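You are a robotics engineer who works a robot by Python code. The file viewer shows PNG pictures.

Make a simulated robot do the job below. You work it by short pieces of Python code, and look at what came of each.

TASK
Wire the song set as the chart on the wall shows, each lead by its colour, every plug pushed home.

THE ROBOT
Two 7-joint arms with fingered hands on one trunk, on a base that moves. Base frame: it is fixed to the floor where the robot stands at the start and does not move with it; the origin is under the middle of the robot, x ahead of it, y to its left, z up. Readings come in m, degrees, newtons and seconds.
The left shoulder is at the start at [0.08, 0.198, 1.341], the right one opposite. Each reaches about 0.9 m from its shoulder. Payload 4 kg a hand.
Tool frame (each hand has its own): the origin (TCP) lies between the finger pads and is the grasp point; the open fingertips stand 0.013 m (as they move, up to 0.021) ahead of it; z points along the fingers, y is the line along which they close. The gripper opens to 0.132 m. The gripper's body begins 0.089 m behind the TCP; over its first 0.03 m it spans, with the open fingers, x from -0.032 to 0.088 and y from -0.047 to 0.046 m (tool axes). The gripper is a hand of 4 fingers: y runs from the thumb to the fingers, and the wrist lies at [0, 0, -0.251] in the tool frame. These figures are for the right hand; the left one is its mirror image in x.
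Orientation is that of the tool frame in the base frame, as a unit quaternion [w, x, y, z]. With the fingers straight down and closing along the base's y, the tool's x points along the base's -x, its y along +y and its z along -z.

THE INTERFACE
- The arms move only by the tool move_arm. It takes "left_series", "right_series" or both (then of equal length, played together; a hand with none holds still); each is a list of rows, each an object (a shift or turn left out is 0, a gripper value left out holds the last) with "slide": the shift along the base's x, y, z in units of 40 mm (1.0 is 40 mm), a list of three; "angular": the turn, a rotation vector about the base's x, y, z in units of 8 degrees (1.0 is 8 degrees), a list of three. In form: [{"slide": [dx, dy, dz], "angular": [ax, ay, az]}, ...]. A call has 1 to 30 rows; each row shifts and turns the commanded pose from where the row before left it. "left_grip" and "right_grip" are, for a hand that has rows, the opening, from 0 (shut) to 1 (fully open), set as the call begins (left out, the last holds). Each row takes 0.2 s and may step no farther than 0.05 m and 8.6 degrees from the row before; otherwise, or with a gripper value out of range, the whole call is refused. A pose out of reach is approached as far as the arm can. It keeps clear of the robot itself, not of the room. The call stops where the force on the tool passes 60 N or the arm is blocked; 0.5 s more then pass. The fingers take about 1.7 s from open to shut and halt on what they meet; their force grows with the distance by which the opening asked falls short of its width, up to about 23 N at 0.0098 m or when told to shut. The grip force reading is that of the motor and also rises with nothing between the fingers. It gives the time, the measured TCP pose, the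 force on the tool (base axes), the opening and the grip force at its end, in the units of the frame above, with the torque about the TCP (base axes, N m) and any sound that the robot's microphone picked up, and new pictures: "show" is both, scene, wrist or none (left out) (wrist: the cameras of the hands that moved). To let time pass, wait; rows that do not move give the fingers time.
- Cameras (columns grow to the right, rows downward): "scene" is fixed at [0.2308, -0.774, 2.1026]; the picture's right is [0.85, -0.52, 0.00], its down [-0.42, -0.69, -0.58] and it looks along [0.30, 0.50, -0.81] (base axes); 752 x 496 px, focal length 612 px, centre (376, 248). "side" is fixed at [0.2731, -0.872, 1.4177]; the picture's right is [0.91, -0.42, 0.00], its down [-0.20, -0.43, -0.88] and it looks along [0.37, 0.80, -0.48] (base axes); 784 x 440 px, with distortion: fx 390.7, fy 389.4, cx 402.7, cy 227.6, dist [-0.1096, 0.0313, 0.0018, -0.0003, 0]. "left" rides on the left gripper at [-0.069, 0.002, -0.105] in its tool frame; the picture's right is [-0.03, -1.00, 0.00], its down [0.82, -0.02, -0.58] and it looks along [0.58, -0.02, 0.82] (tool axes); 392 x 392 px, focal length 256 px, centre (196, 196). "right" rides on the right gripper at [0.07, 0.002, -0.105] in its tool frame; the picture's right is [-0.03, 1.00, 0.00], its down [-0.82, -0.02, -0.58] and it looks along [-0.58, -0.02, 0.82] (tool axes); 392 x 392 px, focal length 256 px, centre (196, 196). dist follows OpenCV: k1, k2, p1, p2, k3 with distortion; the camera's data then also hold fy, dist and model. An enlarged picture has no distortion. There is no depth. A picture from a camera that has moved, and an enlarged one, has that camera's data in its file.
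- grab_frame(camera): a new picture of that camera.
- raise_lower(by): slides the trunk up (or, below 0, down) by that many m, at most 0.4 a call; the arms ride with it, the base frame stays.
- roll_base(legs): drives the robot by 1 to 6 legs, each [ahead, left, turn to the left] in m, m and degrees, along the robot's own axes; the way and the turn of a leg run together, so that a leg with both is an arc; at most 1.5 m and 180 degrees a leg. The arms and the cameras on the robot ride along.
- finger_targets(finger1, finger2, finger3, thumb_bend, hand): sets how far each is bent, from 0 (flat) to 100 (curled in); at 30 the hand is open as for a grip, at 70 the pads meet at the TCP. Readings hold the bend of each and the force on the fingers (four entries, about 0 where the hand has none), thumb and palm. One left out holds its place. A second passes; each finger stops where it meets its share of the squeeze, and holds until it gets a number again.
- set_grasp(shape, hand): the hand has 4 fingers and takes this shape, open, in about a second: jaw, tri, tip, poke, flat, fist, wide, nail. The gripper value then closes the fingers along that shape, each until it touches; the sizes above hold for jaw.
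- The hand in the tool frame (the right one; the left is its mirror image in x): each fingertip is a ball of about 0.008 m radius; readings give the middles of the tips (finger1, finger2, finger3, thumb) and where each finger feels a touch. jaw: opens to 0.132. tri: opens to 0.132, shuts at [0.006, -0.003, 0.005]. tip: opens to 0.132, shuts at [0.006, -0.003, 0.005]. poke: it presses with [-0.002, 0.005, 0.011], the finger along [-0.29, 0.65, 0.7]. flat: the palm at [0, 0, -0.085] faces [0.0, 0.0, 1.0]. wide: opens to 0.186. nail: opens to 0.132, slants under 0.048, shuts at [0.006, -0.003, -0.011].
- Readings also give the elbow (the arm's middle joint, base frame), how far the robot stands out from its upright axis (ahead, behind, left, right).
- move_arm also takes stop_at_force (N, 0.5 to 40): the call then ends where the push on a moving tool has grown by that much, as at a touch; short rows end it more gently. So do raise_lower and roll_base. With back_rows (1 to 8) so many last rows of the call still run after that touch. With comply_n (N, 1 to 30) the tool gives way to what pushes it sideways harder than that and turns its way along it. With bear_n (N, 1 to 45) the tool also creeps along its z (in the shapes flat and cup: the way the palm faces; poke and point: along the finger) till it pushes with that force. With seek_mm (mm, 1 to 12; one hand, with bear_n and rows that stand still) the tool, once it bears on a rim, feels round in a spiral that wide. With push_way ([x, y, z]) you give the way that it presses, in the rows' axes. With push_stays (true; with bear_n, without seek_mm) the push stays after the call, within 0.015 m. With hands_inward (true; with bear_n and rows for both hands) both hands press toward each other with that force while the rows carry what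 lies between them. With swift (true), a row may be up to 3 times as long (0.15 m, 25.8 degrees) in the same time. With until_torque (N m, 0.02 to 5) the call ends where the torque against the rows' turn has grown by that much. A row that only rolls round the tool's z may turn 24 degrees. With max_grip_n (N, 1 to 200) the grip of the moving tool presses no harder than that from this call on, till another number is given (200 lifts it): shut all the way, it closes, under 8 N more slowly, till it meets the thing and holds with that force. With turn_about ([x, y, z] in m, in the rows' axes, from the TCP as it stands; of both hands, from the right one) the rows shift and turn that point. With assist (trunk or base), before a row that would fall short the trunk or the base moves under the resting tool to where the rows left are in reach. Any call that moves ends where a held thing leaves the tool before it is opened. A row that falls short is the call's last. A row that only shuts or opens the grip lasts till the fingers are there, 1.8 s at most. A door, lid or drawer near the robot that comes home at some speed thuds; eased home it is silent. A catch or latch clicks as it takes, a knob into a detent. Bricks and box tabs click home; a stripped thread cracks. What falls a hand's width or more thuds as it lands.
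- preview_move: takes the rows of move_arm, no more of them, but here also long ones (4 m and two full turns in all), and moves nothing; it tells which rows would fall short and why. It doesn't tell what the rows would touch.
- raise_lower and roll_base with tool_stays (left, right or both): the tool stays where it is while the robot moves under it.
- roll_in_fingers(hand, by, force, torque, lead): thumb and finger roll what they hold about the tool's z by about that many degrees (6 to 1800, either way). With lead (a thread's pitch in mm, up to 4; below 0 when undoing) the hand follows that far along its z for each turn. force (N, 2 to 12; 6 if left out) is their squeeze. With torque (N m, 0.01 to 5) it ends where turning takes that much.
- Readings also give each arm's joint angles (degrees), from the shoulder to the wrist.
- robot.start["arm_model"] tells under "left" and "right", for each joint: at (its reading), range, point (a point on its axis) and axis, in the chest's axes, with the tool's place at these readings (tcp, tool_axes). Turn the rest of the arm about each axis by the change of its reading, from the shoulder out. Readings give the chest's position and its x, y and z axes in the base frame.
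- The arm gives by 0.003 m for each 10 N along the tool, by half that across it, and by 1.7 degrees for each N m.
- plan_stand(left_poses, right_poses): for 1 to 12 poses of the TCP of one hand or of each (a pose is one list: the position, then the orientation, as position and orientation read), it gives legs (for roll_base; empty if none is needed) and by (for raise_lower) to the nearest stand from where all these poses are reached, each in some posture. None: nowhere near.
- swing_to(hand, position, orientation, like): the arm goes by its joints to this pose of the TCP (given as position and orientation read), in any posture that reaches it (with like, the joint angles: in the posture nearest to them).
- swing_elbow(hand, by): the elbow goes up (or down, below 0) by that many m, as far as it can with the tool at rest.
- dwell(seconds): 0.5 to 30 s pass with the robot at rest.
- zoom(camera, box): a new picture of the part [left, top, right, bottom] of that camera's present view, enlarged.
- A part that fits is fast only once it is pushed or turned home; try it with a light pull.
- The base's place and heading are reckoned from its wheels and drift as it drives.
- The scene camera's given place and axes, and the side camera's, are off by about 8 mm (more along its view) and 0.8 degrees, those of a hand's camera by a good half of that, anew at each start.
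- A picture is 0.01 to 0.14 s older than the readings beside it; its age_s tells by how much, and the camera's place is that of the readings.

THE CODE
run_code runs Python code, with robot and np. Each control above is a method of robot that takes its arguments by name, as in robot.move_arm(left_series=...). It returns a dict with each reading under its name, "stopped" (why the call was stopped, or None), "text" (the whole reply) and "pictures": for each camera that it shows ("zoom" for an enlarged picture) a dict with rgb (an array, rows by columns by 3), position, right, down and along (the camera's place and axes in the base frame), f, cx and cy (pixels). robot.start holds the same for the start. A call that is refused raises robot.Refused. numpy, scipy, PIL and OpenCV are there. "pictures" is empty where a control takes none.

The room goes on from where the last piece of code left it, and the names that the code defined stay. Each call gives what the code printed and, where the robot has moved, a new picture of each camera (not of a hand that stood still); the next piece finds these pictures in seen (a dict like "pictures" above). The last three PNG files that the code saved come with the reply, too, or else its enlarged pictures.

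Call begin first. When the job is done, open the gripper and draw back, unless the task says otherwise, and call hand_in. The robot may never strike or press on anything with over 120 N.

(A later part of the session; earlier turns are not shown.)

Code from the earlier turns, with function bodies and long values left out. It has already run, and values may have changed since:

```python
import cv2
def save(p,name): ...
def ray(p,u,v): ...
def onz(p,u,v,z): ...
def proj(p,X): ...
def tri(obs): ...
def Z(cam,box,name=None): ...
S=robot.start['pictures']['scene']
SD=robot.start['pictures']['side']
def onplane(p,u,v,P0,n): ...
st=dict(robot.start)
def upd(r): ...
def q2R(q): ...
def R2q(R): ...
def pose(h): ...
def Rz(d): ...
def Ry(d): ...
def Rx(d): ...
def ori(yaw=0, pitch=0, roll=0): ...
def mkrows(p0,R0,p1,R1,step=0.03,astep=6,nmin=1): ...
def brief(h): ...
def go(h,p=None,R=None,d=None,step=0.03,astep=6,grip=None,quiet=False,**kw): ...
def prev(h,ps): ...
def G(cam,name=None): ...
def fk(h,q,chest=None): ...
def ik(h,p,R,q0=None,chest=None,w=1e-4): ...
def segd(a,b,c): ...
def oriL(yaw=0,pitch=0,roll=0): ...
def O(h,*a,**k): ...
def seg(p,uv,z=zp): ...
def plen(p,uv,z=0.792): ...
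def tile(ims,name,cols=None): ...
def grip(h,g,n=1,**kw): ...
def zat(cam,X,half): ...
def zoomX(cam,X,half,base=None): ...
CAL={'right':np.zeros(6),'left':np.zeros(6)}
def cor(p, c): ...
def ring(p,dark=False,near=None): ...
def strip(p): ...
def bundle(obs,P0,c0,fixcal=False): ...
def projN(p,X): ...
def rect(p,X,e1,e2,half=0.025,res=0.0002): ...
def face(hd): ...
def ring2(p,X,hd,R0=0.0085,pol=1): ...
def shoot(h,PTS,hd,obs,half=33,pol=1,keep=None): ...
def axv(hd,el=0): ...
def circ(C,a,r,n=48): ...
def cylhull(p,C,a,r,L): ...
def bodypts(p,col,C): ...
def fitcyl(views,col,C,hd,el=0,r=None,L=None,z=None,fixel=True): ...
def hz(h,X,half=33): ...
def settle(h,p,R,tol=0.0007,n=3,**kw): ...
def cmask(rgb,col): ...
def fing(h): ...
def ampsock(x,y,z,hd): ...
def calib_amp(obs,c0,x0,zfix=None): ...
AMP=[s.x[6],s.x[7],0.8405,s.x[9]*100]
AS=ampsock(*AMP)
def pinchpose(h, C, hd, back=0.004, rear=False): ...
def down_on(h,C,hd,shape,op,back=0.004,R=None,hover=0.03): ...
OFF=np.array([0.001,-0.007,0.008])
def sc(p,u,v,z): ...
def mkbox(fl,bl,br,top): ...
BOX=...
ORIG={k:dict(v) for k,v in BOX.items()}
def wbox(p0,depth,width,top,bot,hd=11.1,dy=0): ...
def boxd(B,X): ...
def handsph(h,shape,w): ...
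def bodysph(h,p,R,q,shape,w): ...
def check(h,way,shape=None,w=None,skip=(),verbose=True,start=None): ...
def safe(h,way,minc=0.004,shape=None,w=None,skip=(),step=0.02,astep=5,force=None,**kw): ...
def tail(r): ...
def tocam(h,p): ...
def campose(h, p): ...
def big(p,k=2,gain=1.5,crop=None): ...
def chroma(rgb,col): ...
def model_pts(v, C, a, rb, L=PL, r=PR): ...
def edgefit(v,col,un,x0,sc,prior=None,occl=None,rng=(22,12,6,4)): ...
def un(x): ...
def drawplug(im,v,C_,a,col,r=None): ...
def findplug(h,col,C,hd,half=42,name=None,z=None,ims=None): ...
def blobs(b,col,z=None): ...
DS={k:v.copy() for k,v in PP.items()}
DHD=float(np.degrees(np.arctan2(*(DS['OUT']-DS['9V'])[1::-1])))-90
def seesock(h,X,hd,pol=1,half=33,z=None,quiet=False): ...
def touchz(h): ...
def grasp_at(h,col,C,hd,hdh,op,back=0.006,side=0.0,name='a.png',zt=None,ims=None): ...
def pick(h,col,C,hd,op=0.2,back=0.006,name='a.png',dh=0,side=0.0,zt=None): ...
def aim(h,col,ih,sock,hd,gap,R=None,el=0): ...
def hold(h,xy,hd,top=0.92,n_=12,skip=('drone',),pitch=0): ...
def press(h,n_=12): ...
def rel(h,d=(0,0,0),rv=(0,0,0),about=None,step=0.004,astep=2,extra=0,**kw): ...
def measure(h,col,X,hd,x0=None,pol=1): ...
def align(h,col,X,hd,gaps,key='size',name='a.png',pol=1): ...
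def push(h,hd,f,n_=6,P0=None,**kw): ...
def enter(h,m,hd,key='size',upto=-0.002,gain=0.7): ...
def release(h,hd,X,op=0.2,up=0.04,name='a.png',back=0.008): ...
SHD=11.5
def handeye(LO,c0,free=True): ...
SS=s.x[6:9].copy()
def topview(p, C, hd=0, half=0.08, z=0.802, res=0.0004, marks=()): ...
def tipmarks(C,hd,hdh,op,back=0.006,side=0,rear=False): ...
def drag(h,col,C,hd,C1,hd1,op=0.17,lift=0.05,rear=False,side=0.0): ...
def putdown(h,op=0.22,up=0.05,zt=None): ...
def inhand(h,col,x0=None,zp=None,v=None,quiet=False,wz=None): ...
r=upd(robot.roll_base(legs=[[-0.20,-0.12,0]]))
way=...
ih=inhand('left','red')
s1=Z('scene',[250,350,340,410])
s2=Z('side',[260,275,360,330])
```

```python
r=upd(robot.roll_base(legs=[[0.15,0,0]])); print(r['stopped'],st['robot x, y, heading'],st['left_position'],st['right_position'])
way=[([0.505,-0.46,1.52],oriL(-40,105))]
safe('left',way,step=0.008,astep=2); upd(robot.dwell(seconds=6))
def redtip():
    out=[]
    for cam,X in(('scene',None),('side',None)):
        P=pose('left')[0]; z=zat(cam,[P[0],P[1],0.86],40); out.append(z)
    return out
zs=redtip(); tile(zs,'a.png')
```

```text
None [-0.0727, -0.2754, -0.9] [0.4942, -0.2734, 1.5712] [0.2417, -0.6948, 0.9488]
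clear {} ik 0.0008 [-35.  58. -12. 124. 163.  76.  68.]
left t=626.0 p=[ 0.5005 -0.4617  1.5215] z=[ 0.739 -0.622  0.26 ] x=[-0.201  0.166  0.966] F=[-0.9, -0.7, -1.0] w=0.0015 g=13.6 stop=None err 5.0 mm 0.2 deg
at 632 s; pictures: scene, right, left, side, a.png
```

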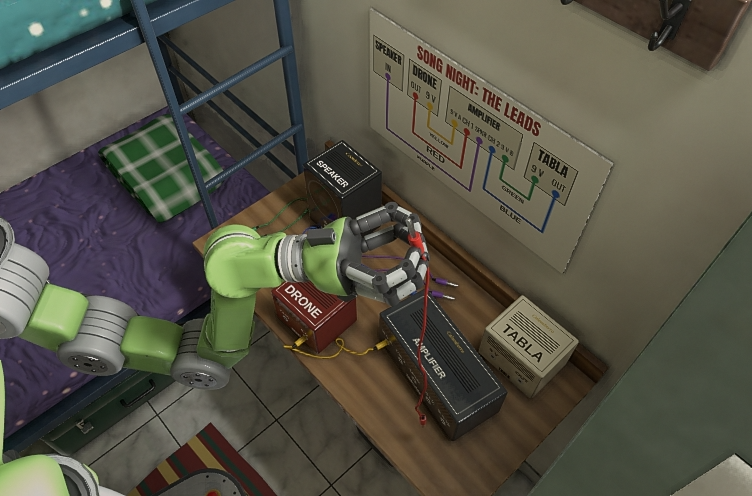

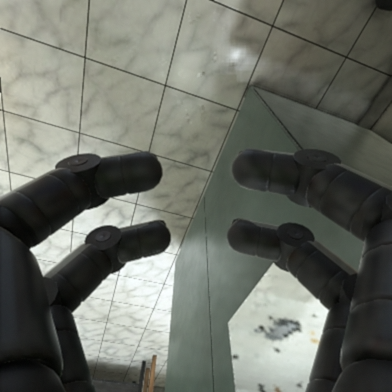

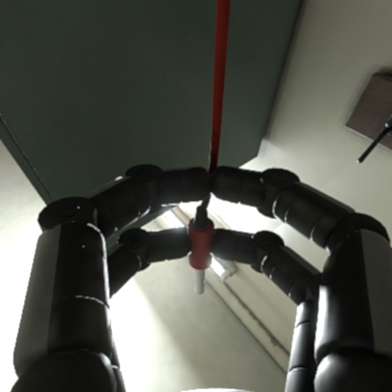

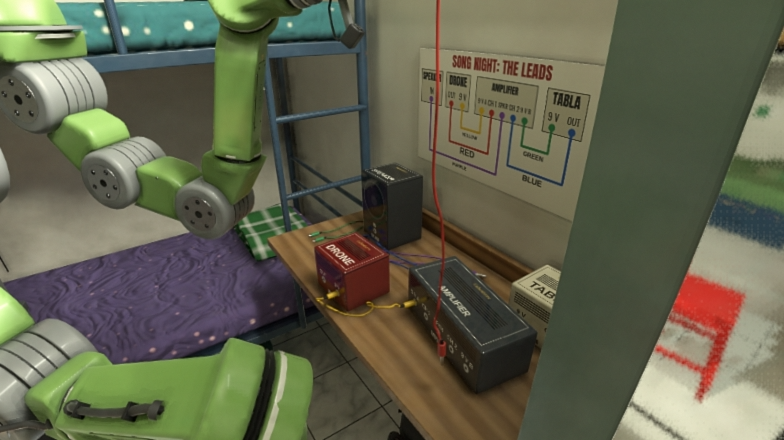

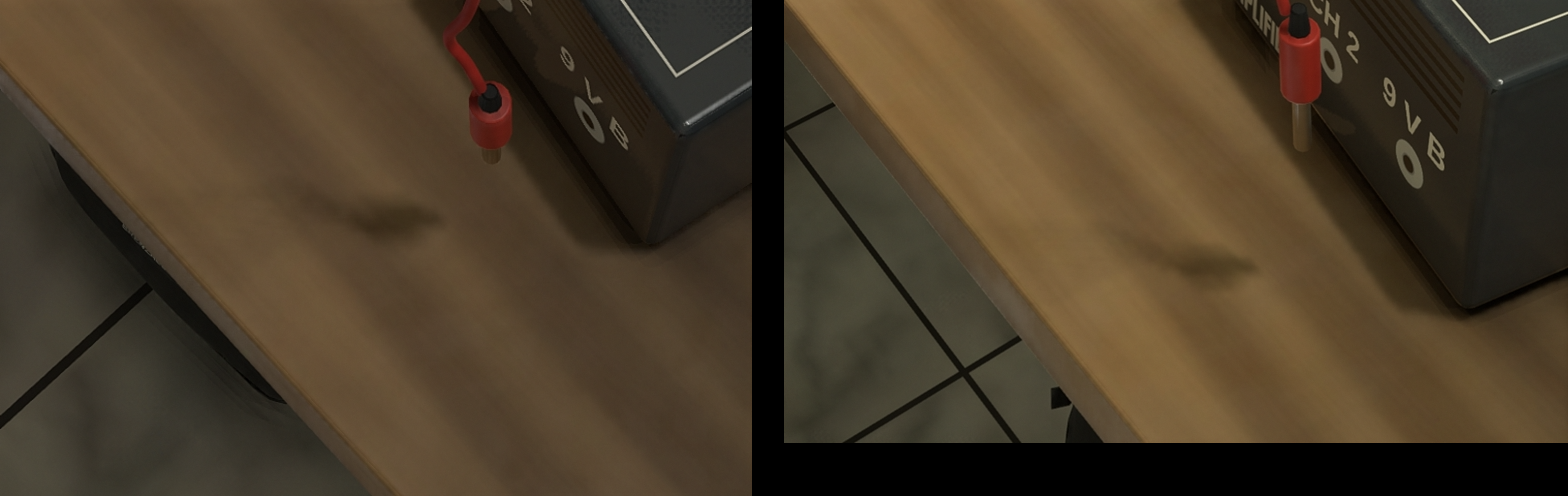

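```python
T,_=tri([(zs[0],491,162),(zs[1],518,151)]); T=T+OFF; print(T,_)
P,R=pose('left'); dx=0.505-T[0]; dz=T[2]-0.80
way=[(P+[dx,0,-dz+0.005],oriL(-40,100)),(P+[dx-0.01,0.06,-dz-0.035],oriL(-35,97)),(P+[dx-0.025,0.18,-dz-0.13],oriL(-28,90)),(P+[dx-0.035,0.30,-dz-0.22],oriL(-18,80))]
safe('left',way,step=0.008,astep=2); upd(robot.dwell(seconds=2))
tile([zat('scene',[0.5,-0.38,0.82],55)],'a.png')
```

```text
[ 0.5503 -0.4634  0.8716] [0.0019, 0.0019]
clear {} ik 0.0112 [ -5. -17.  26. 146. 163.  91.  58.]
NOT MOVING: left hand would fall short: row 11, 12 (row 11: joint 4, 5 at its end (1 is at the shoulder); short by 0.012 m and 0.0 degrees; another posture of the arm reaches the last pose; with assist the robot looks for a place from which the rows are in reach)
left fingertips at the last pose, as now bent (base frame): [[0.406, -0.161, 1.213], [0.409, -0.171, 1.249], [0.416, -0.149, 1.249], [0.411, -0.149, 1.212]]
at 637 s; pictures: scene, side, a.png
```

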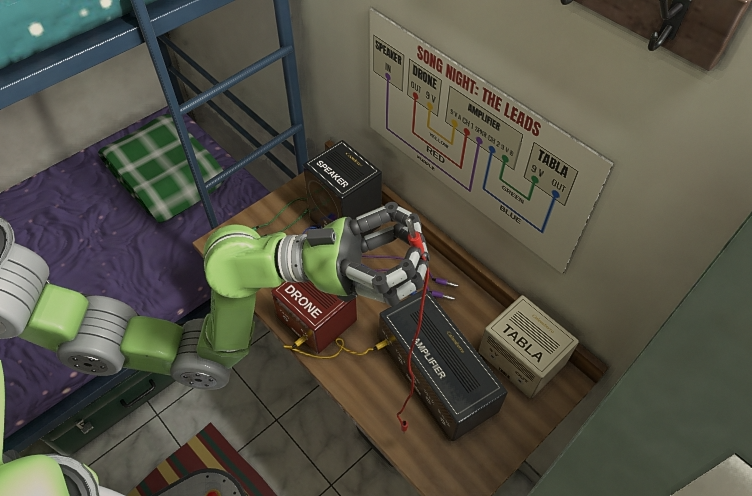

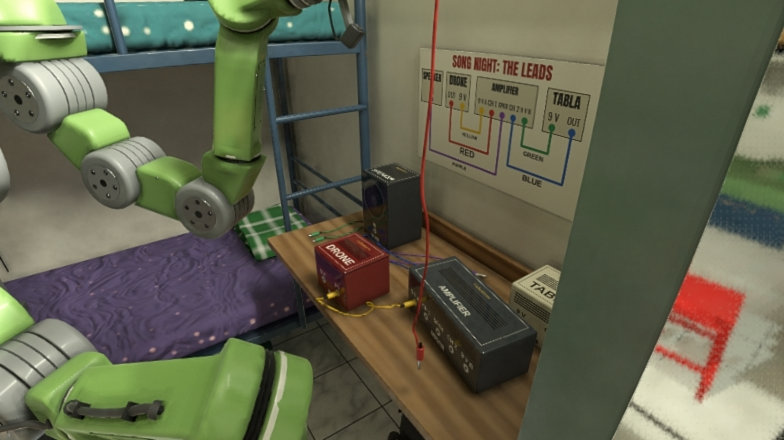

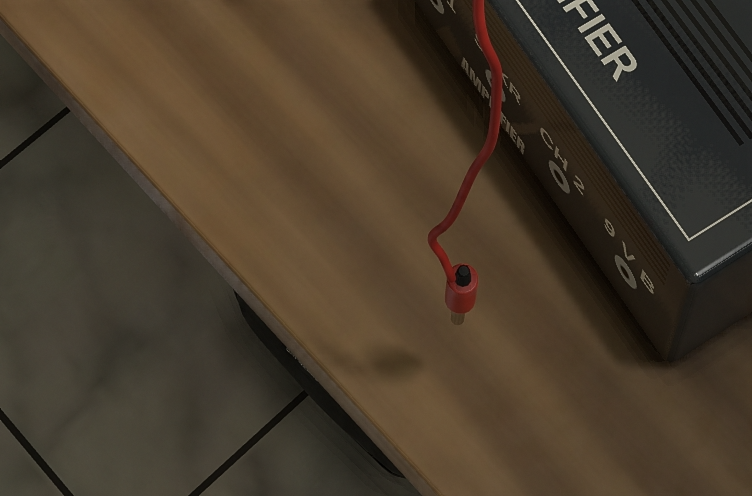

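```python
P,R=pose('left')
go('left',P+[0.018,0,-0.048],R,step=0.0065); upd(robot.dwell(seconds=4))
go('left',P+[0.018,0,-0.078],R,step=0.0012); upd(robot.dwell(seconds=2))
zs=[zat('scene',[0.52,-0.45,0.82],40),zat('side',[0.52,-0.45,0.82],40)]; tile(zs,'a.png')
```

```text
left t=639.8 p=[ 0.5005 -0.4613  1.5215] z=[ 0.739 -0.622  0.26 ] x=[-0.201  0.166  0.966] F=[-0.4, 0.1, -0.3] w=0.0015 g=14.3 stop=stopped in row 1 (right hand): the arm was blocked (arm near the robot's body); the commanded pose is now the measured one err 51.3 mm 0.0 deg
left t=644.7 p=[ 0.5006 -0.4602  1.5187] z=[ 0.739 -0.622  0.26 ] x=[-0.201  0.166  0.966] F=[-0.2, -0.3, -1.8] w=0.0015 g=14.2 stop=stopped in row 2 (right hand): the arm was blocked (arm near the robot's body); the commanded pose is now the measured one err 77.3 mm 0.0 deg
at 647 s; pictures: scene, side, a.png
```

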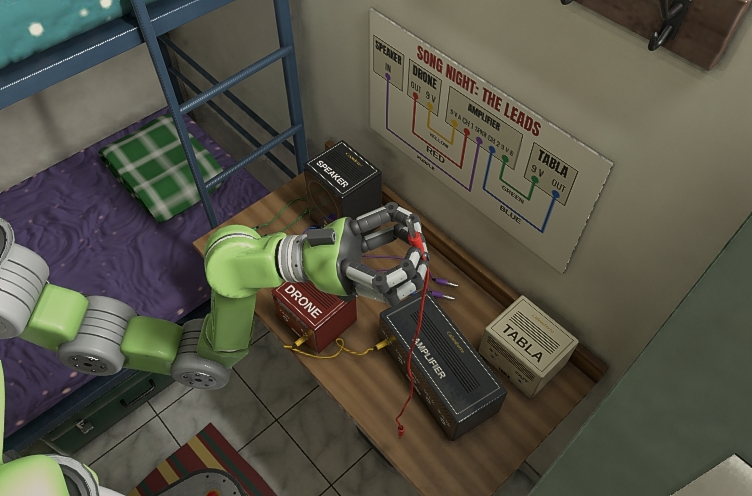

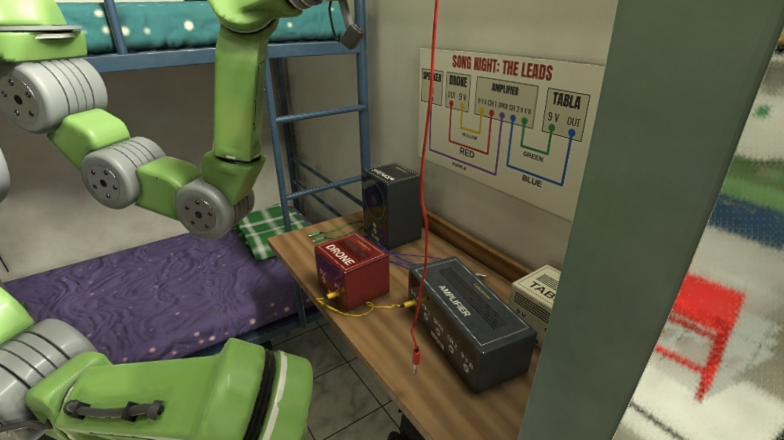

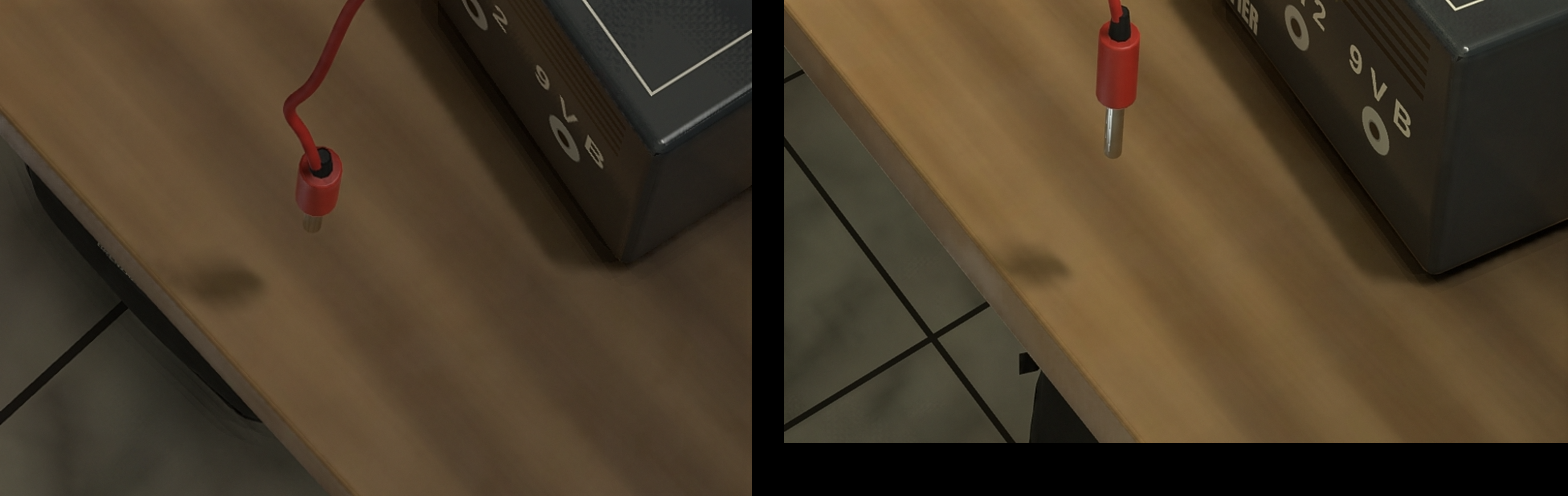

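```python
print(st['right_joint angles'],st['right_position'],st['right_elbow'],st['chest position'],st['left_joint angles'],st['right_ft_force'])
safe('right',[([0.33,-0.66,0.92],ori(-60,0))]); print(st['right_joint angles'])
```

```text
[42.3, -40.5, 81.0, 73.7, 117.1, 151.5, 44.2] [0.2409, -0.6952, 0.9498] [0.0232, -0.4937, 1.1092] [-0.0712, -0.2784, 1.3426] [-35.5, 38.4, 24.7, 103.3, 164.2, 72.3, 68.7] [-0.3, -0.5, 0.6]
clear {} ik 0.0 [ 29. -22.  65.  70. 120. 148.  61.]
right t=651.1 p=[ 0.329  -0.6586  0.9206] z=[ 0.002  0.003 -1.   ] x=[-0.496  0.868  0.002] F=[-0.3, 0.2, 0.0] w=0.0274 g=0.0 stop=None err 1.8 mm 0.3 deg
[28.8, -23.8, 67.2, 68.0, 122.3, 145.0, 62.9]
at 651 s; pictures: scene, right, side
```

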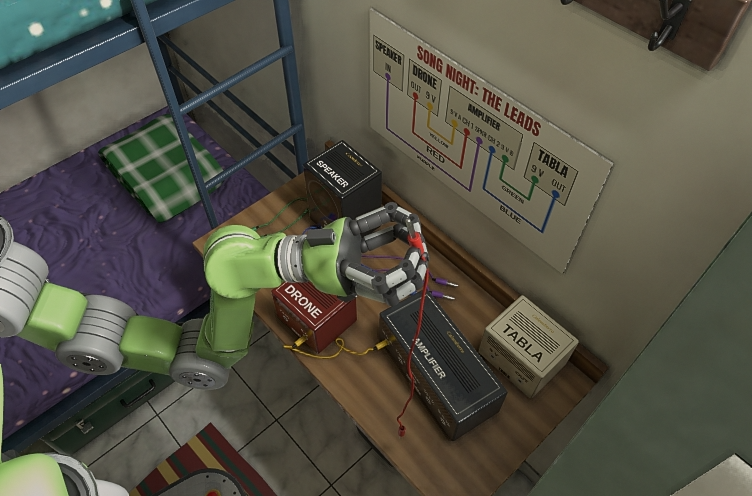

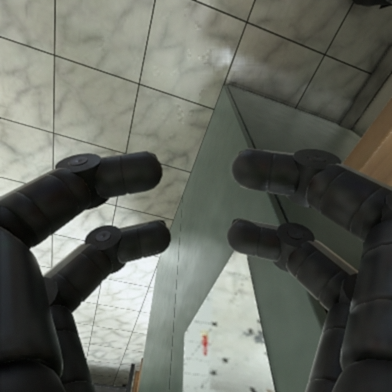

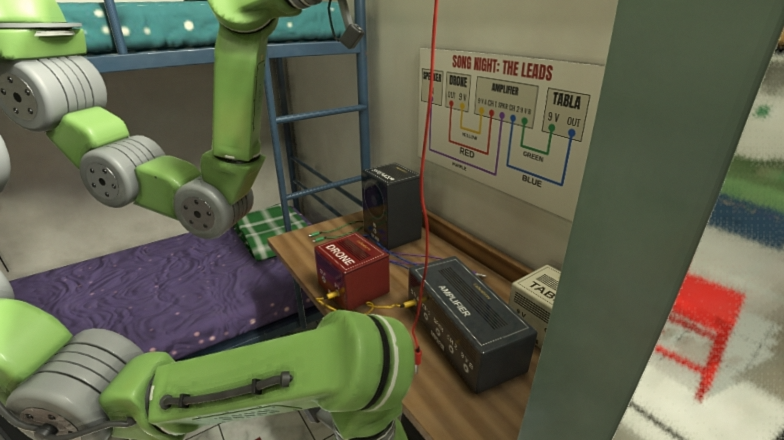

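```python
R=oriL(-40,100)
r=go('left',P+[0.014,0,-0.048],R,step=0.0065)
if not r['stopped']:
    upd(robot.dwell(seconds=3))
    go('left',P+[0.014,0,-0.078],R,step=0.0012); upd(robot.dwell(seconds=2))
zs=[zat('scene',[0.52,-0.45,0.82],40),zat('side',[0.52,-0.45,0.82],40)]; tile(zs,'a.png')
```

```text
left t=655.7 p=[ 0.5135 -0.461   1.4734] z=[ 0.754 -0.633  0.177] x=[-0.135  0.115  0.984] F=[-0.1, -0.5, -0.9] w=0.0014 g=14.1 stop=None err 1.0 mm 0.2 deg
left t=664.3 p=[ 0.5145 -0.4596  1.4455] z=[ 0.759 -0.627  0.173] x=[-0.134  0.11   0.985] F=[0.2, 0.5, 0.3] w=0.0014 g=14.1 stop=None err 2.6 mm 0.4 deg
at 666 s; pictures: scene, left, side, a.png
```

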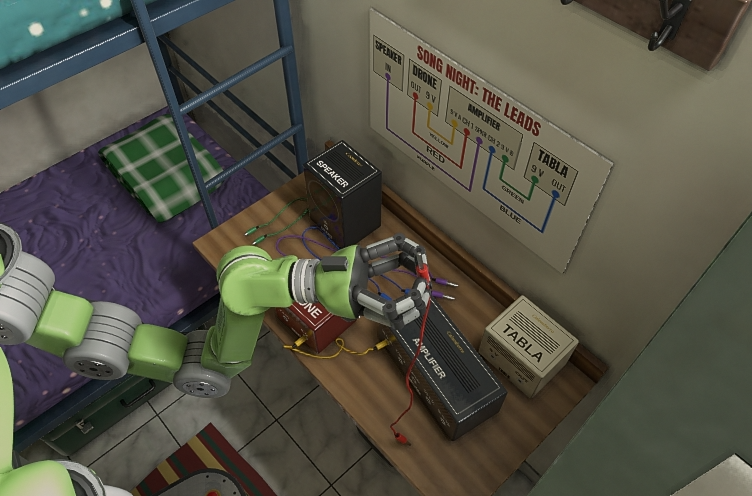

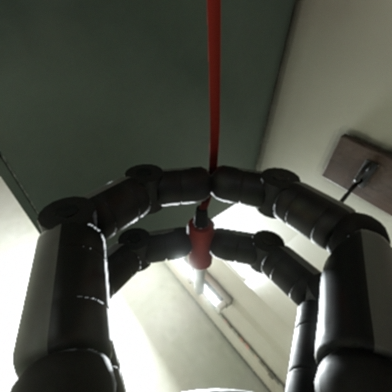

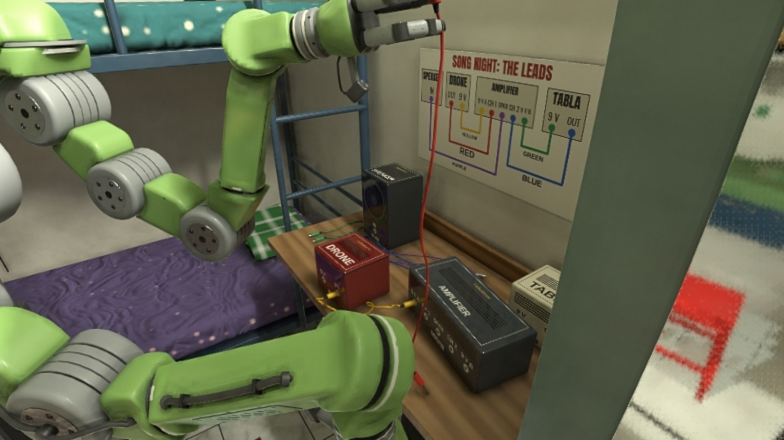

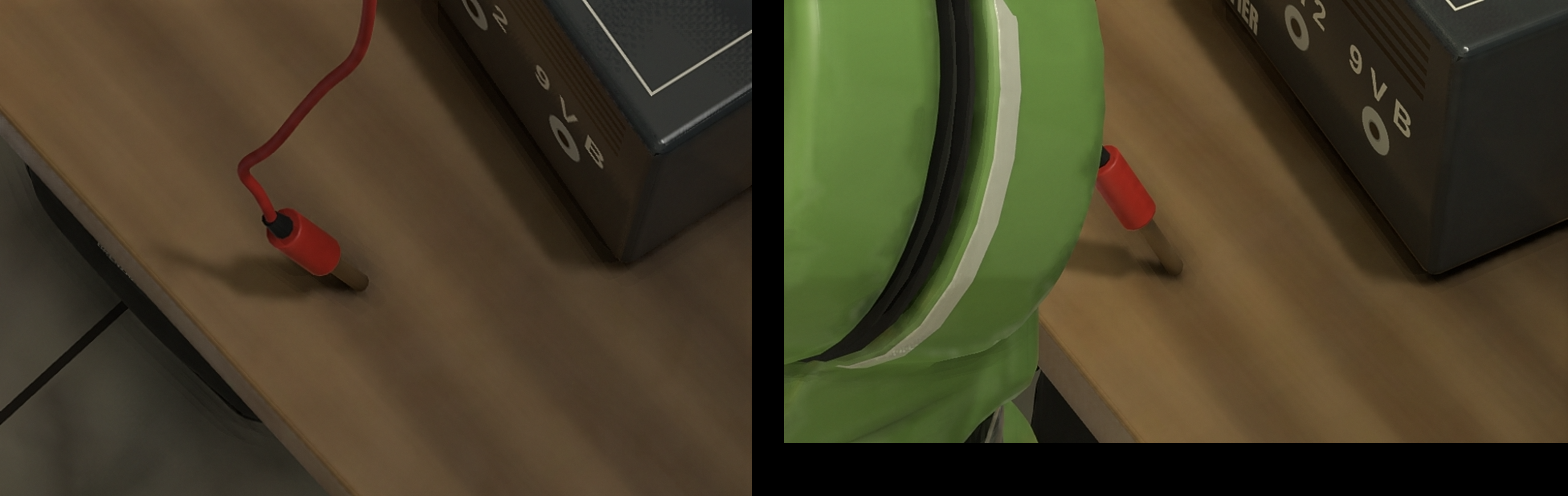

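```python
P,R=pose('left')
way=[([0.51,-0.38,1.385],oriL(-32,95)),([0.50,-0.25,1.29],oriL(-22,82)),([0.50,-0.13,1.20],oriL(-12,68))]
safe('left',way,step=0.008,astep=2); upd(robot.dwell(seconds=1))
tile([zat('scene',[0.5,-0.38,0.82],55)],'a.png')
```

```text
clear {} ik 0.0 [  1.  12.  11. 139. 153. 115.  48.]
left t=679.0 p=[ 0.4996 -0.1305  1.2009] z=[ 0.905 -0.191 -0.379] x=[ 0.371 -0.078  0.925] F=[0.3, -0.3, -0.3] w=0.0015 g=13.7 stop=None err 1.1 mm 0.3 deg
at 680 s; pictures: scene, left, side, a.png
```

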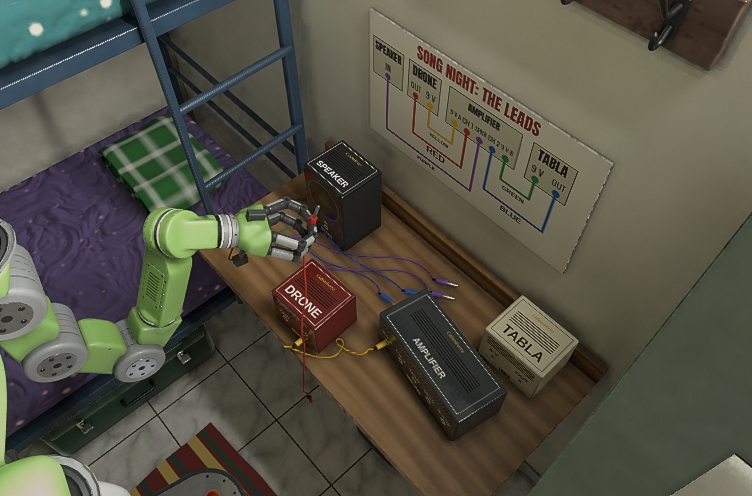

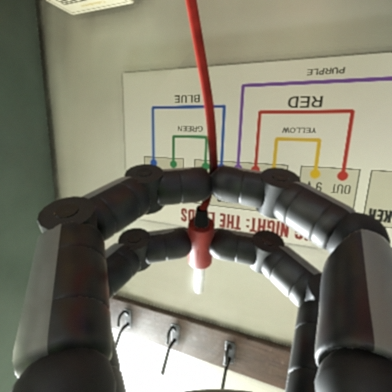

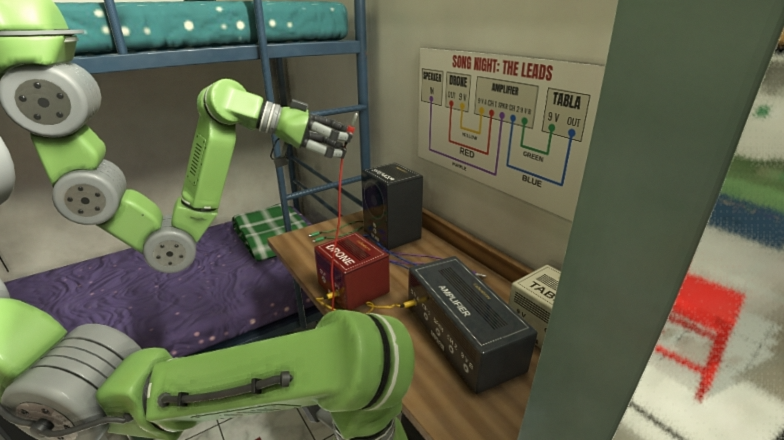

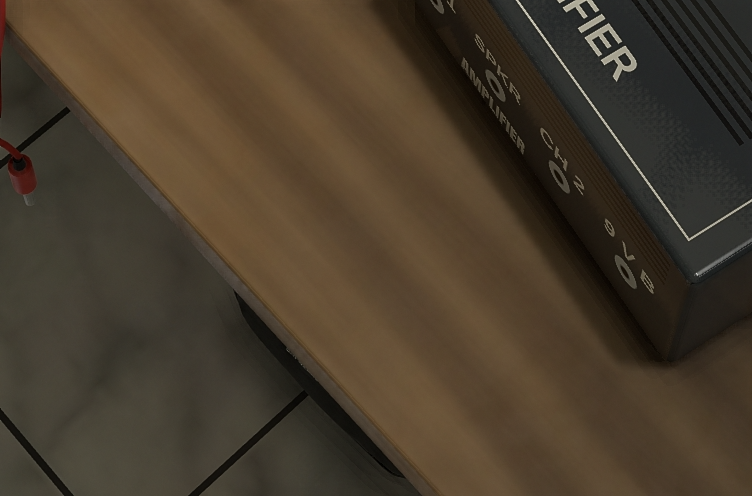

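```python
safe('left',[([0.49,-0.24,1.22],oriL(-20,70))],step=0.008,astep=2)
r=upd(robot.roll_base(legs=[[-0.14,0,0]])); print(r['stopped'],st['robot x, y, heading'],st['left_position'],st['right_position'])
way=[([0.35,-0.27,1.34],oriL(-20,88)),([0.35,-0.29,1.56],oriL(-22,112))]
safe('left',way,step=0.008,astep=2); fing('left'); upd(robot.dwell(seconds=3))
```

```text
clear {} ik 0.0 [-16.   4.  25. 130. 149. 107.  55.]
left t=685.8 p=[ 0.4898 -0.2382  1.2197] z=[ 0.884 -0.321 -0.34 ] x=[ 0.318 -0.121  0.94 ] F=[-0.6, -0.2, 0.0] w=0.0015 g=14.3 stop=None err 1.8 mm 0.3 deg
None [-0.2157, -0.2778, -0.1] [0.3462, -0.2365, 1.2203] [0.1885, -0.6577, 0.9211]
clear {} ik 0.0 [-24.  37.  26. 118. 154.  82.  66.]
left t=698.4 p=[ 0.353  -0.2904  1.5583] z=[ 0.864 -0.343  0.369] x=[-0.341  0.142  0.929] F=[-0.5, -0.5, -0.7] w=0.0015 g=13.5 stop=None err 3.5 mm 0.5 deg
  tips [[-0.0178, 0.0046, -0.0112], [0.0174, 0.0127, -0.0109], [0.0185, -0.0112, -0.0109], [-0.019, -0.0089, -0.0091]] ff [0.1, 12.1, 12.0, 0.1, 0.1, 0.0] bend [76.0, 73.0, 73.0, 60.0] touch [None, [0.0182, 0.0078, -0.0107], [0.0181, -0.006, -0.0106], None]
at 701 s; pictures: scene, right, left, side
```

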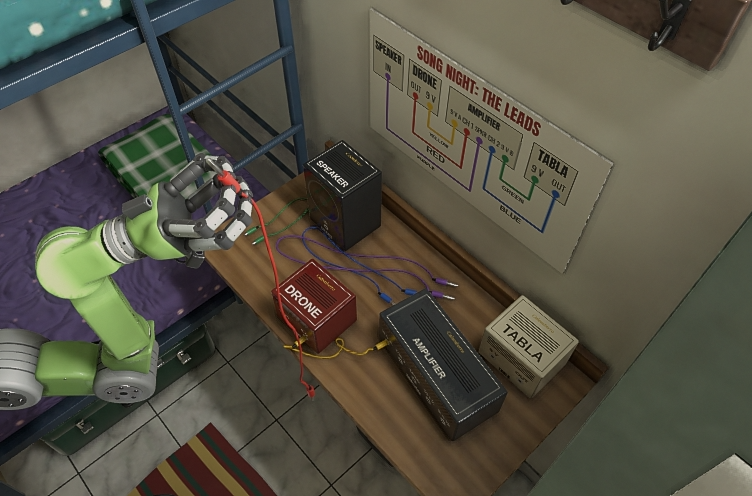

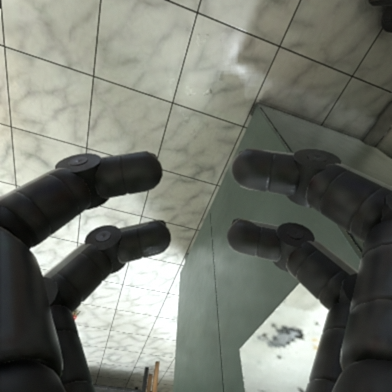

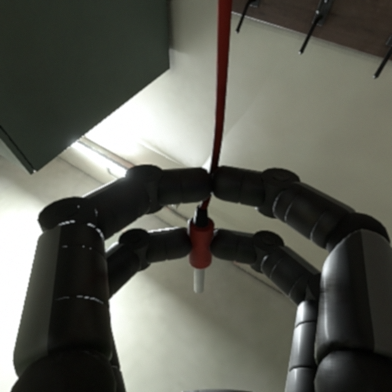

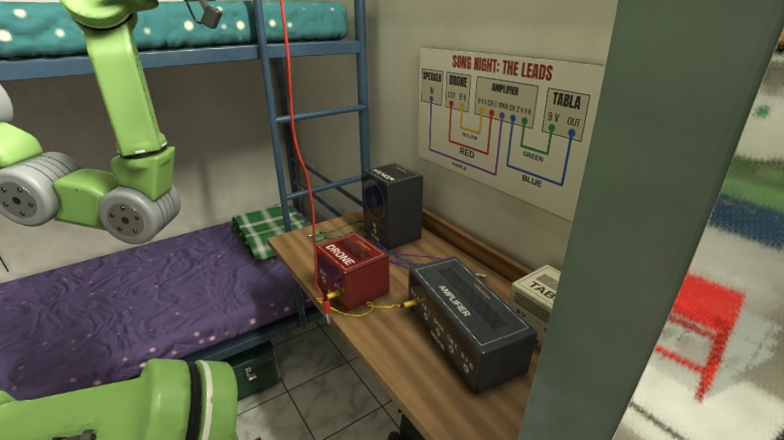

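```python
r=upd(robot.roll_base(legs=[[0.16,0,0]])); print(r['stopped'],st['robot x, y, heading'],st['left_position'],st['right_position'])
safe('left',[([0.54,-0.44,1.49],oriL(-36,100))],step=0.007,astep=2); upd(robot.dwell(seconds=8))
go('left',[0.54,-0.44,1.446],oriL(-36,100),step=0.0015); upd(robot.dwell(seconds=2))
z1=zat('scene',[0.52,-0.42,0.82],45)
go('left',[0.545,-0.39,1.425],oriL(-33,97),step=0.004,astep=1); upd(robot.dwell(seconds=1))
z2=zat('scene',[0.52,-0.42,0.82],45); tile([z1,z2],'a.png')
```

```text
None [-0.0599, -0.2736, -0.4] [0.5134, -0.291, 1.5566] [0.3496, -0.6579, 0.9182]
clear {} ik 0.0 [-34.  38.  24. 105. 159.  79.  67.]
left t=711.6 p=[ 0.5377 -0.4399  1.4896] z=[ 0.797 -0.577  0.178] x=[-0.143  0.106  0.984] F=[-0.3, -0.9, -0.5] w=0.0015 g=13.6 stop=None err 2.3 mm 0.3 deg
left t=726.0 p=[ 0.5401 -0.4395  1.447 ] z=[ 0.801 -0.575  0.168] x=[-0.135  0.1    0.986] F=[0.3, 0.0, -0.5] w=0.0015 g=14.0 stop=None err 1.1 mm 0.4 deg
left t=731.3 p=[ 0.5443 -0.3895  1.4233] z=[ 0.827 -0.548  0.127] x=[-0.11   0.064  0.992] F=[0.2, -0.2, -0.7] w=0.0015 g=13.6 stop=None err 1.9 mm 0.7 deg
at 732 s; pictures: scene, right, left, side, a.png
```

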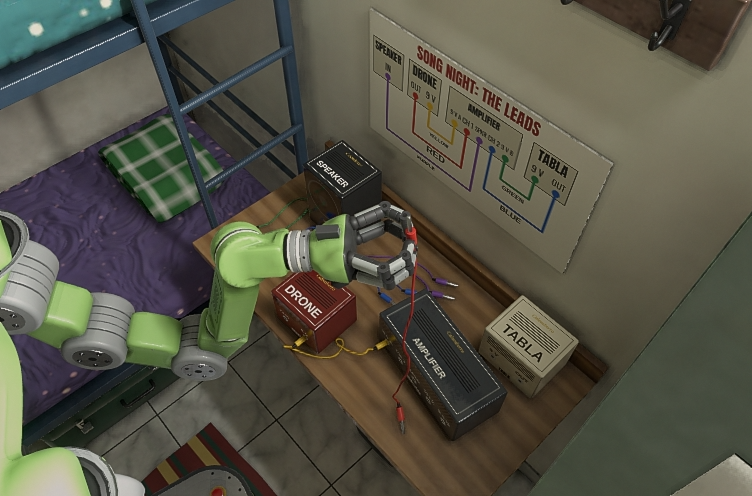

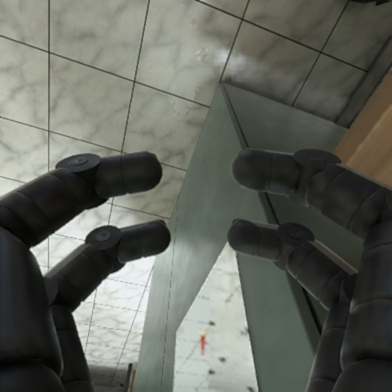

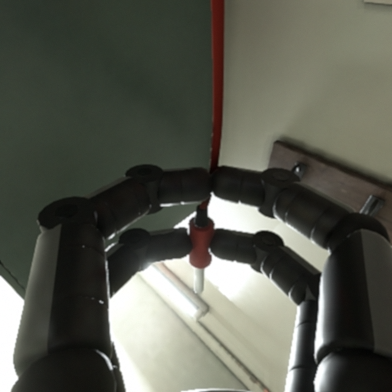

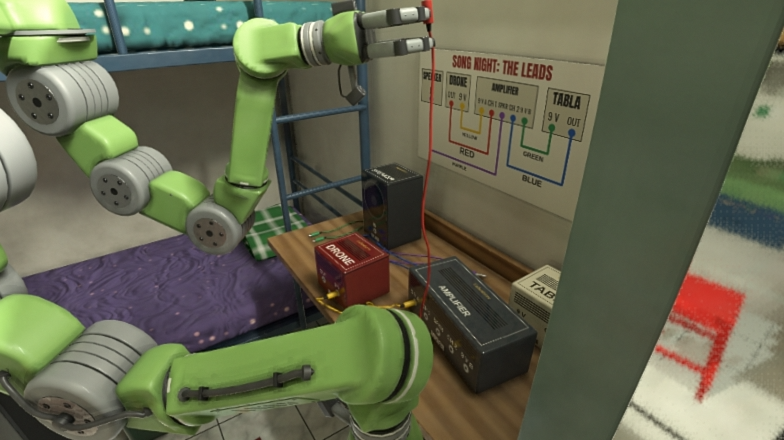

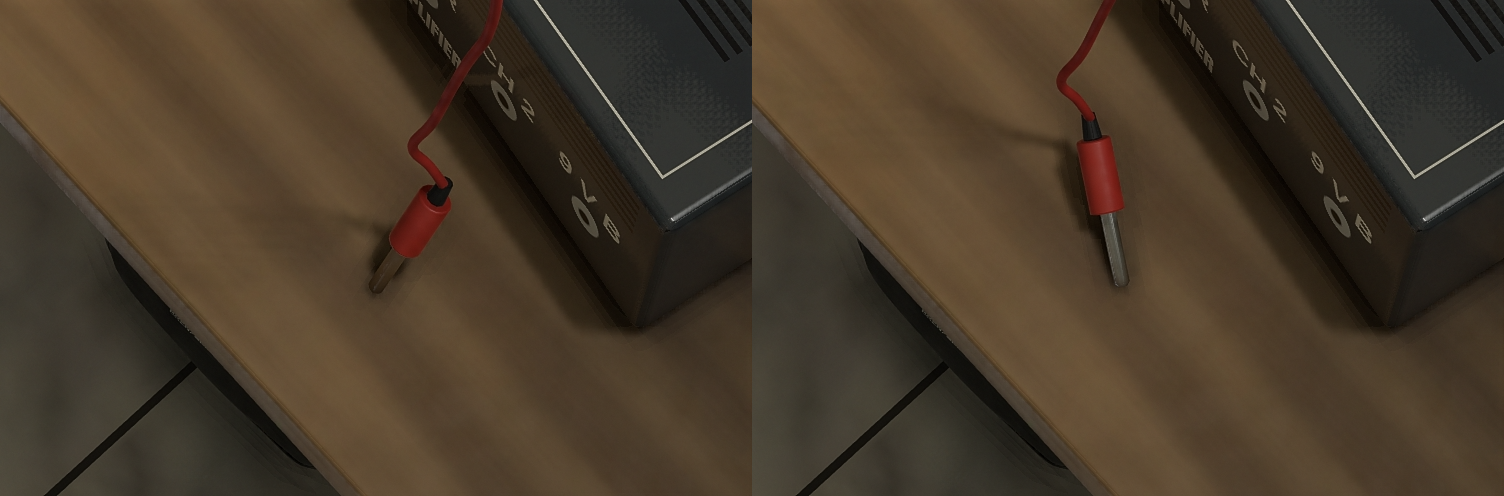

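```python
go('left',[0.535,-0.27,1.385],oriL(-22,92),step=0.005,astep=1); upd(robot.dwell(seconds=1))
z1=zat('scene',[0.52,-0.38,0.82],50)
go('left',[0.53,-0.20,1.35],oriL(-16,87),step=0.005,astep=1); upd(robot.dwell(seconds=1))
z2=zat('scene',[0.52,-0.38,0.82],50); tile([z1,z2],'a.png')
```

```text
left t=738.8 p=[ 0.5355 -0.2711  1.3847] z=[ 0.928 -0.372  0.035] x=[-0.031  0.018  0.999] F=[0.1, 0.5, 0.1] w=0.0015 g=14.4 stop=None err 1.2 mm 0.3 deg
left t=743.4 p=[ 0.5308 -0.1999  1.3511] z=[ 0.96  -0.274 -0.052] x=[ 0.049 -0.015  0.999] F=[-0.5, 0.1, -0.7] w=0.0015 g=13.7 stop=None err 1.4 mm 0.1 deg
at 744 s; pictures: scene, left, side, a.png
```

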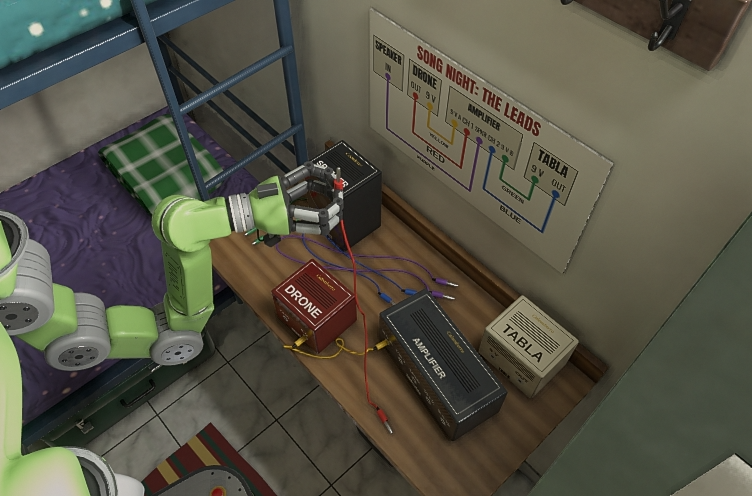

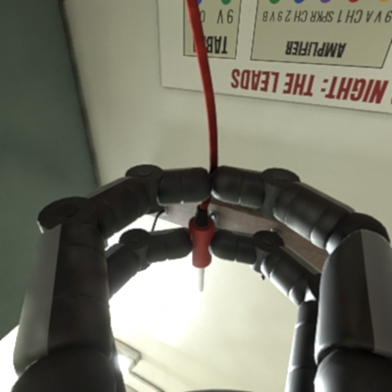

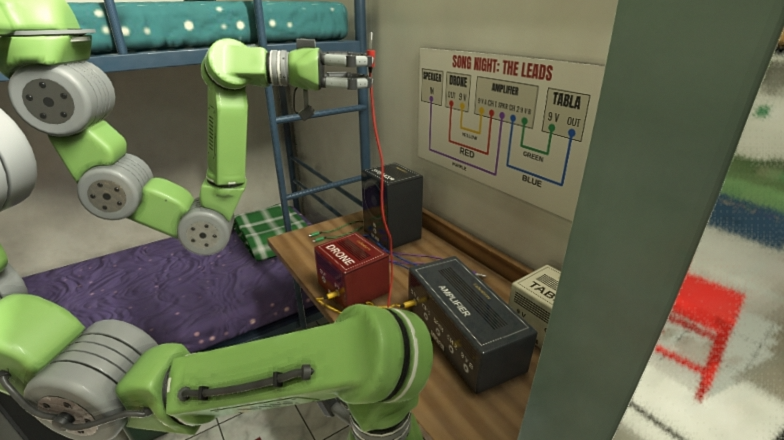

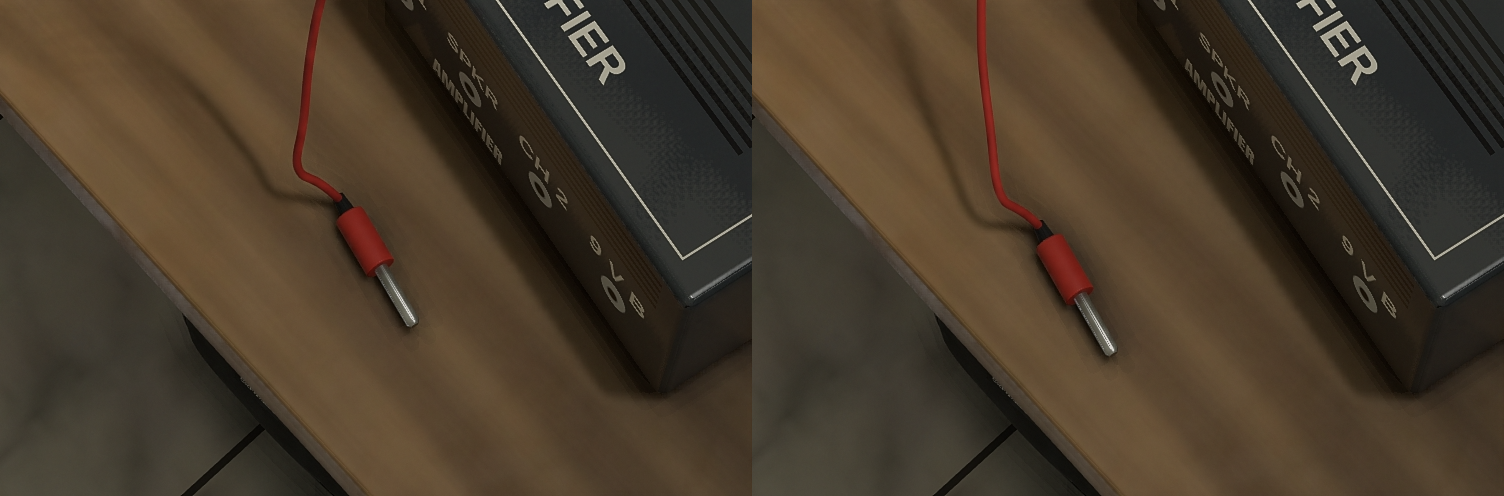

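```python
P,R=pose('left'); go('left',[0.57,-0.14,1.325],R,step=0.004); upd(robot.dwell(seconds=1))
z1=zat('scene',[0.52,-0.38,0.82],50)
safe('right',[([0.45,-0.52,0.93],ori(-75,0)),([0.495,-0.43,0.90],ori(-88,0))],step=0.015)
b=cor(G('right'),CAL['right']); rl=blobs(b,'red'); tile([z1],'a.png')
```

```text
left t=747.9 p=[ 0.5585 -0.1586  1.3333] z=[ 0.961 -0.27  -0.06 ] x=[ 0.057 -0.018  0.998] F=[0.3, 0.0, -0.6] w=0.0015 g=14.2 stop=None err 23.4 mm 0.5 deg
clear {'amp': (0.029, 'hand', 1, 1.0)} ik 0.0 [ -6.   4.  54.  50. 127. 138. 131.]
right t=754.0 p=[ 0.493  -0.4295  0.9009] z=[ 0.007 -0.004 -1.   ] x=[-0.037  0.999 -0.004] F=[0.7, 0.0, -0.1] w=0.0274 g=0.0 stop=None err 2.2 mm 0.5 deg
red [ 0.507  -0.379   0.8067] 86 957
at 754 s; pictures: scene, right, left, side, a.png
```

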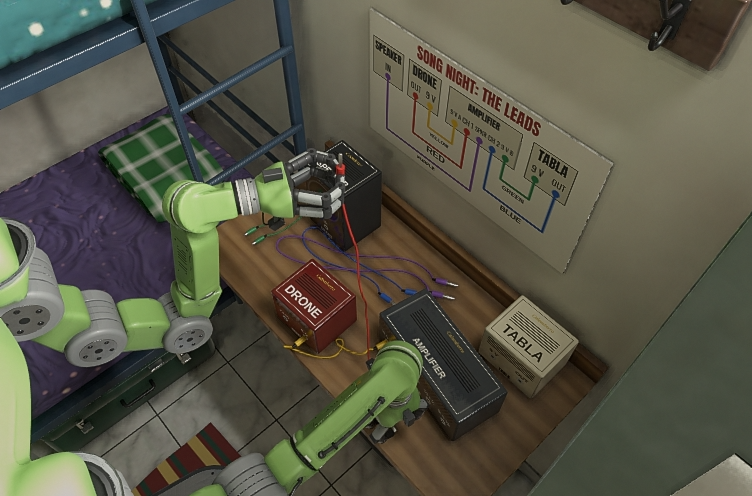

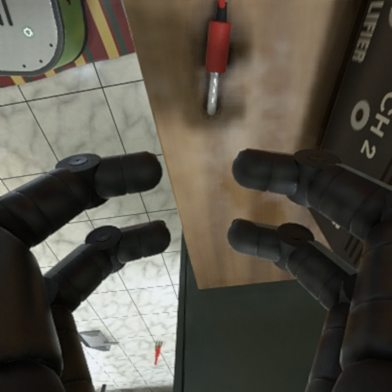

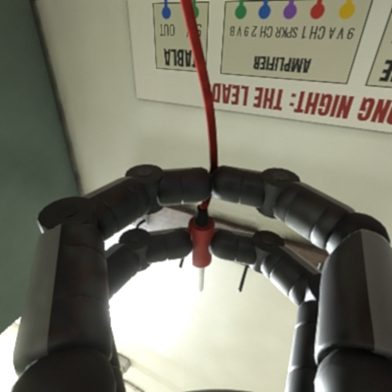

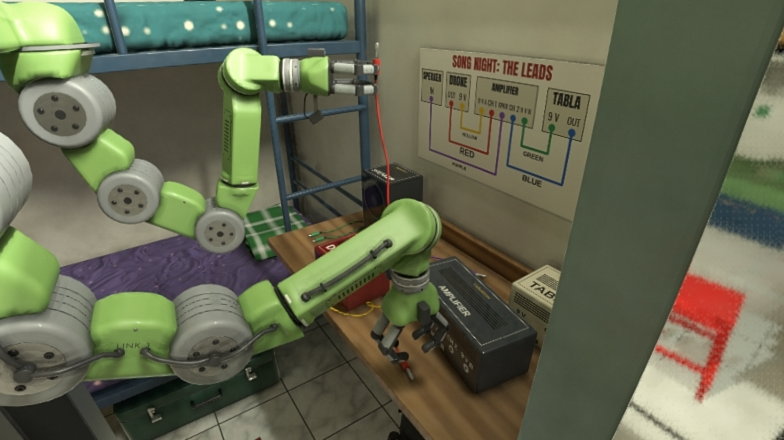

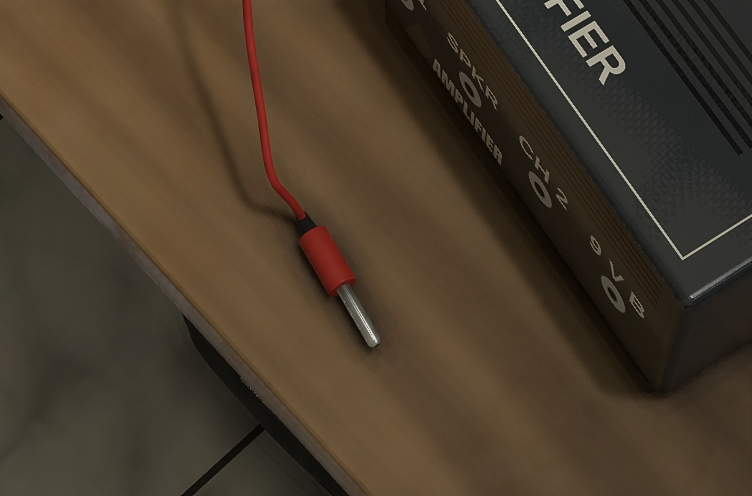

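```python
def shiftworld(d,dth=0,about=(0.6,-0.35)):
    global AS,DS,SS,DHD,SHD,AMP
    Rm=Rz(dth); c0=np.r_[about,0]; T=lambda X:Rm@(np.array(X)-c0)+c0+np.r_[d[:2],0]
    for DD in(BOX,ORIG):
        for k,B in DD.items(): B['c']=T(np.r_[B['c'],0])[:2]; B['hd']=B['hd']+dth
    AS={k:T(v) for k,v in AS.items()}; DS={k:T(v) for k,v in DS.items()}; SS=T(SS); DHD+=dth; SHD+=dth; AMP=[*AS['SPKR'],AMP[3]+dth]
# ring seen at a slant: use its height
uv=(361,114); Xc=onz(b,*uv,0.8405); print(Xc,AS['CH2'])
ss=seesock('right',Xc,AMP[3]); save(ss['pic'],'b.png')
d=ss['z']-AS['CH2']; print(d)
if ss['ok'] and np.linalg.norm(d)<0.03: shiftworld(d)
ih2=pick('right','red',[0.507,-0.379],-94,op=0.225,dh=2,back=0.005)
```

```text
[ 0.5958 -0.4128  0.8405] [ 0.5952 -0.4057  0.8405]
ring score 0.95 rms 0.017 on face [ 0.5958 -0.4139  0.8398] on z [ 0.5954 -0.4137  0.8405] by size [ 0.5928 -0.4124  0.8446]
[ 0.0002 -0.0079  0.    ]
clear {'amp': (0.011, 'hand', 0, 1.0)} ik 0.0 [-14.  16.  30.  48. 142. 115. 158.]
red C [ 0.5078 -0.3822  0.8067] hd -93.5 rms 0.126
right t=761.8 p=[ 0.5094 -0.3605  0.7964] z=[ 0.  0. -1.] x=[0.031 1.    0.   ] F=[-0.8, 0.2, 4.7] w=0.0294 g=0.0 stop=None
  tips [[0.0181, 0.022, -0.0112], [-0.0182, 0.022, -0.0102], [-0.0182, -0.0227, -0.0108], [0.018, -0.0229, -0.0108]] ff [0.4, 1.1, 1.9, 0.0, 0.7, 0.1] bend [66.0, 66.0, 66.0, 50.0] touch [[0.0163, 0.018, -0.0028], [-0.0183, 0.0184, -0.0027], [-0.0187, -0.0183, -0.0031], [0.0181, -0.0227, -0.0033]]
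  tips [[0.0182, 0.0051, -0.0121], [-0.0181, 0.0122, -0.0119], [-0.0182, -0.0129, -0.0116], [0.0195, -0.0074, -0.0122]] ff [0.0, 5.1, 4.8, 0.0, 0.0, 0.0] bend [76.0, 73.0, 72.0, 86.0] touch [None, [-0.0179, 0.0095, -0.0093], [-0.0181, -0.0091, -0.009], None]
in hand y,s,z mm [ 0.   5.5 -8.5] touch z -8.5 yaw/pitch [-1.6 -1.5] rb 3.9 dr 0.04 med 0.031 [21, 9, 17]
right t=766.5 p=[ 0.5084 -0.3591  0.799 ] z=[-0.001  0.001 -1.   ] x=[0.028 1.    0.001] F=[-0.1, -1.0, 0.1] w=0.0032 g=13.6 stop=None
  tips [[0.0181, 0.0038, -0.0123], [-0.0184, 0.0122, -0.012], [-0.0172, -0.0121, -0.0124], [0.0186, -0.0072, -0.012]] ff [0.0, 10.6, 10.5, 0.0, 0.1, 0.0] bend [77.0, 73.0, 73.0, 87.0] touch [None, [-0.0173, 0.0066, -0.0112], [-0.0179, -0.0075, -0.011], None]
in hand y,s,z mm [ -0.    4.1 -10.3] touch z -10.5 yaw/pitch [-1.7 -0.1] rb 3.7 dr -0.06 med 0.04 [21, 8, 17]
at 767 s; pictures: scene, right, side, b.png, a.png
```

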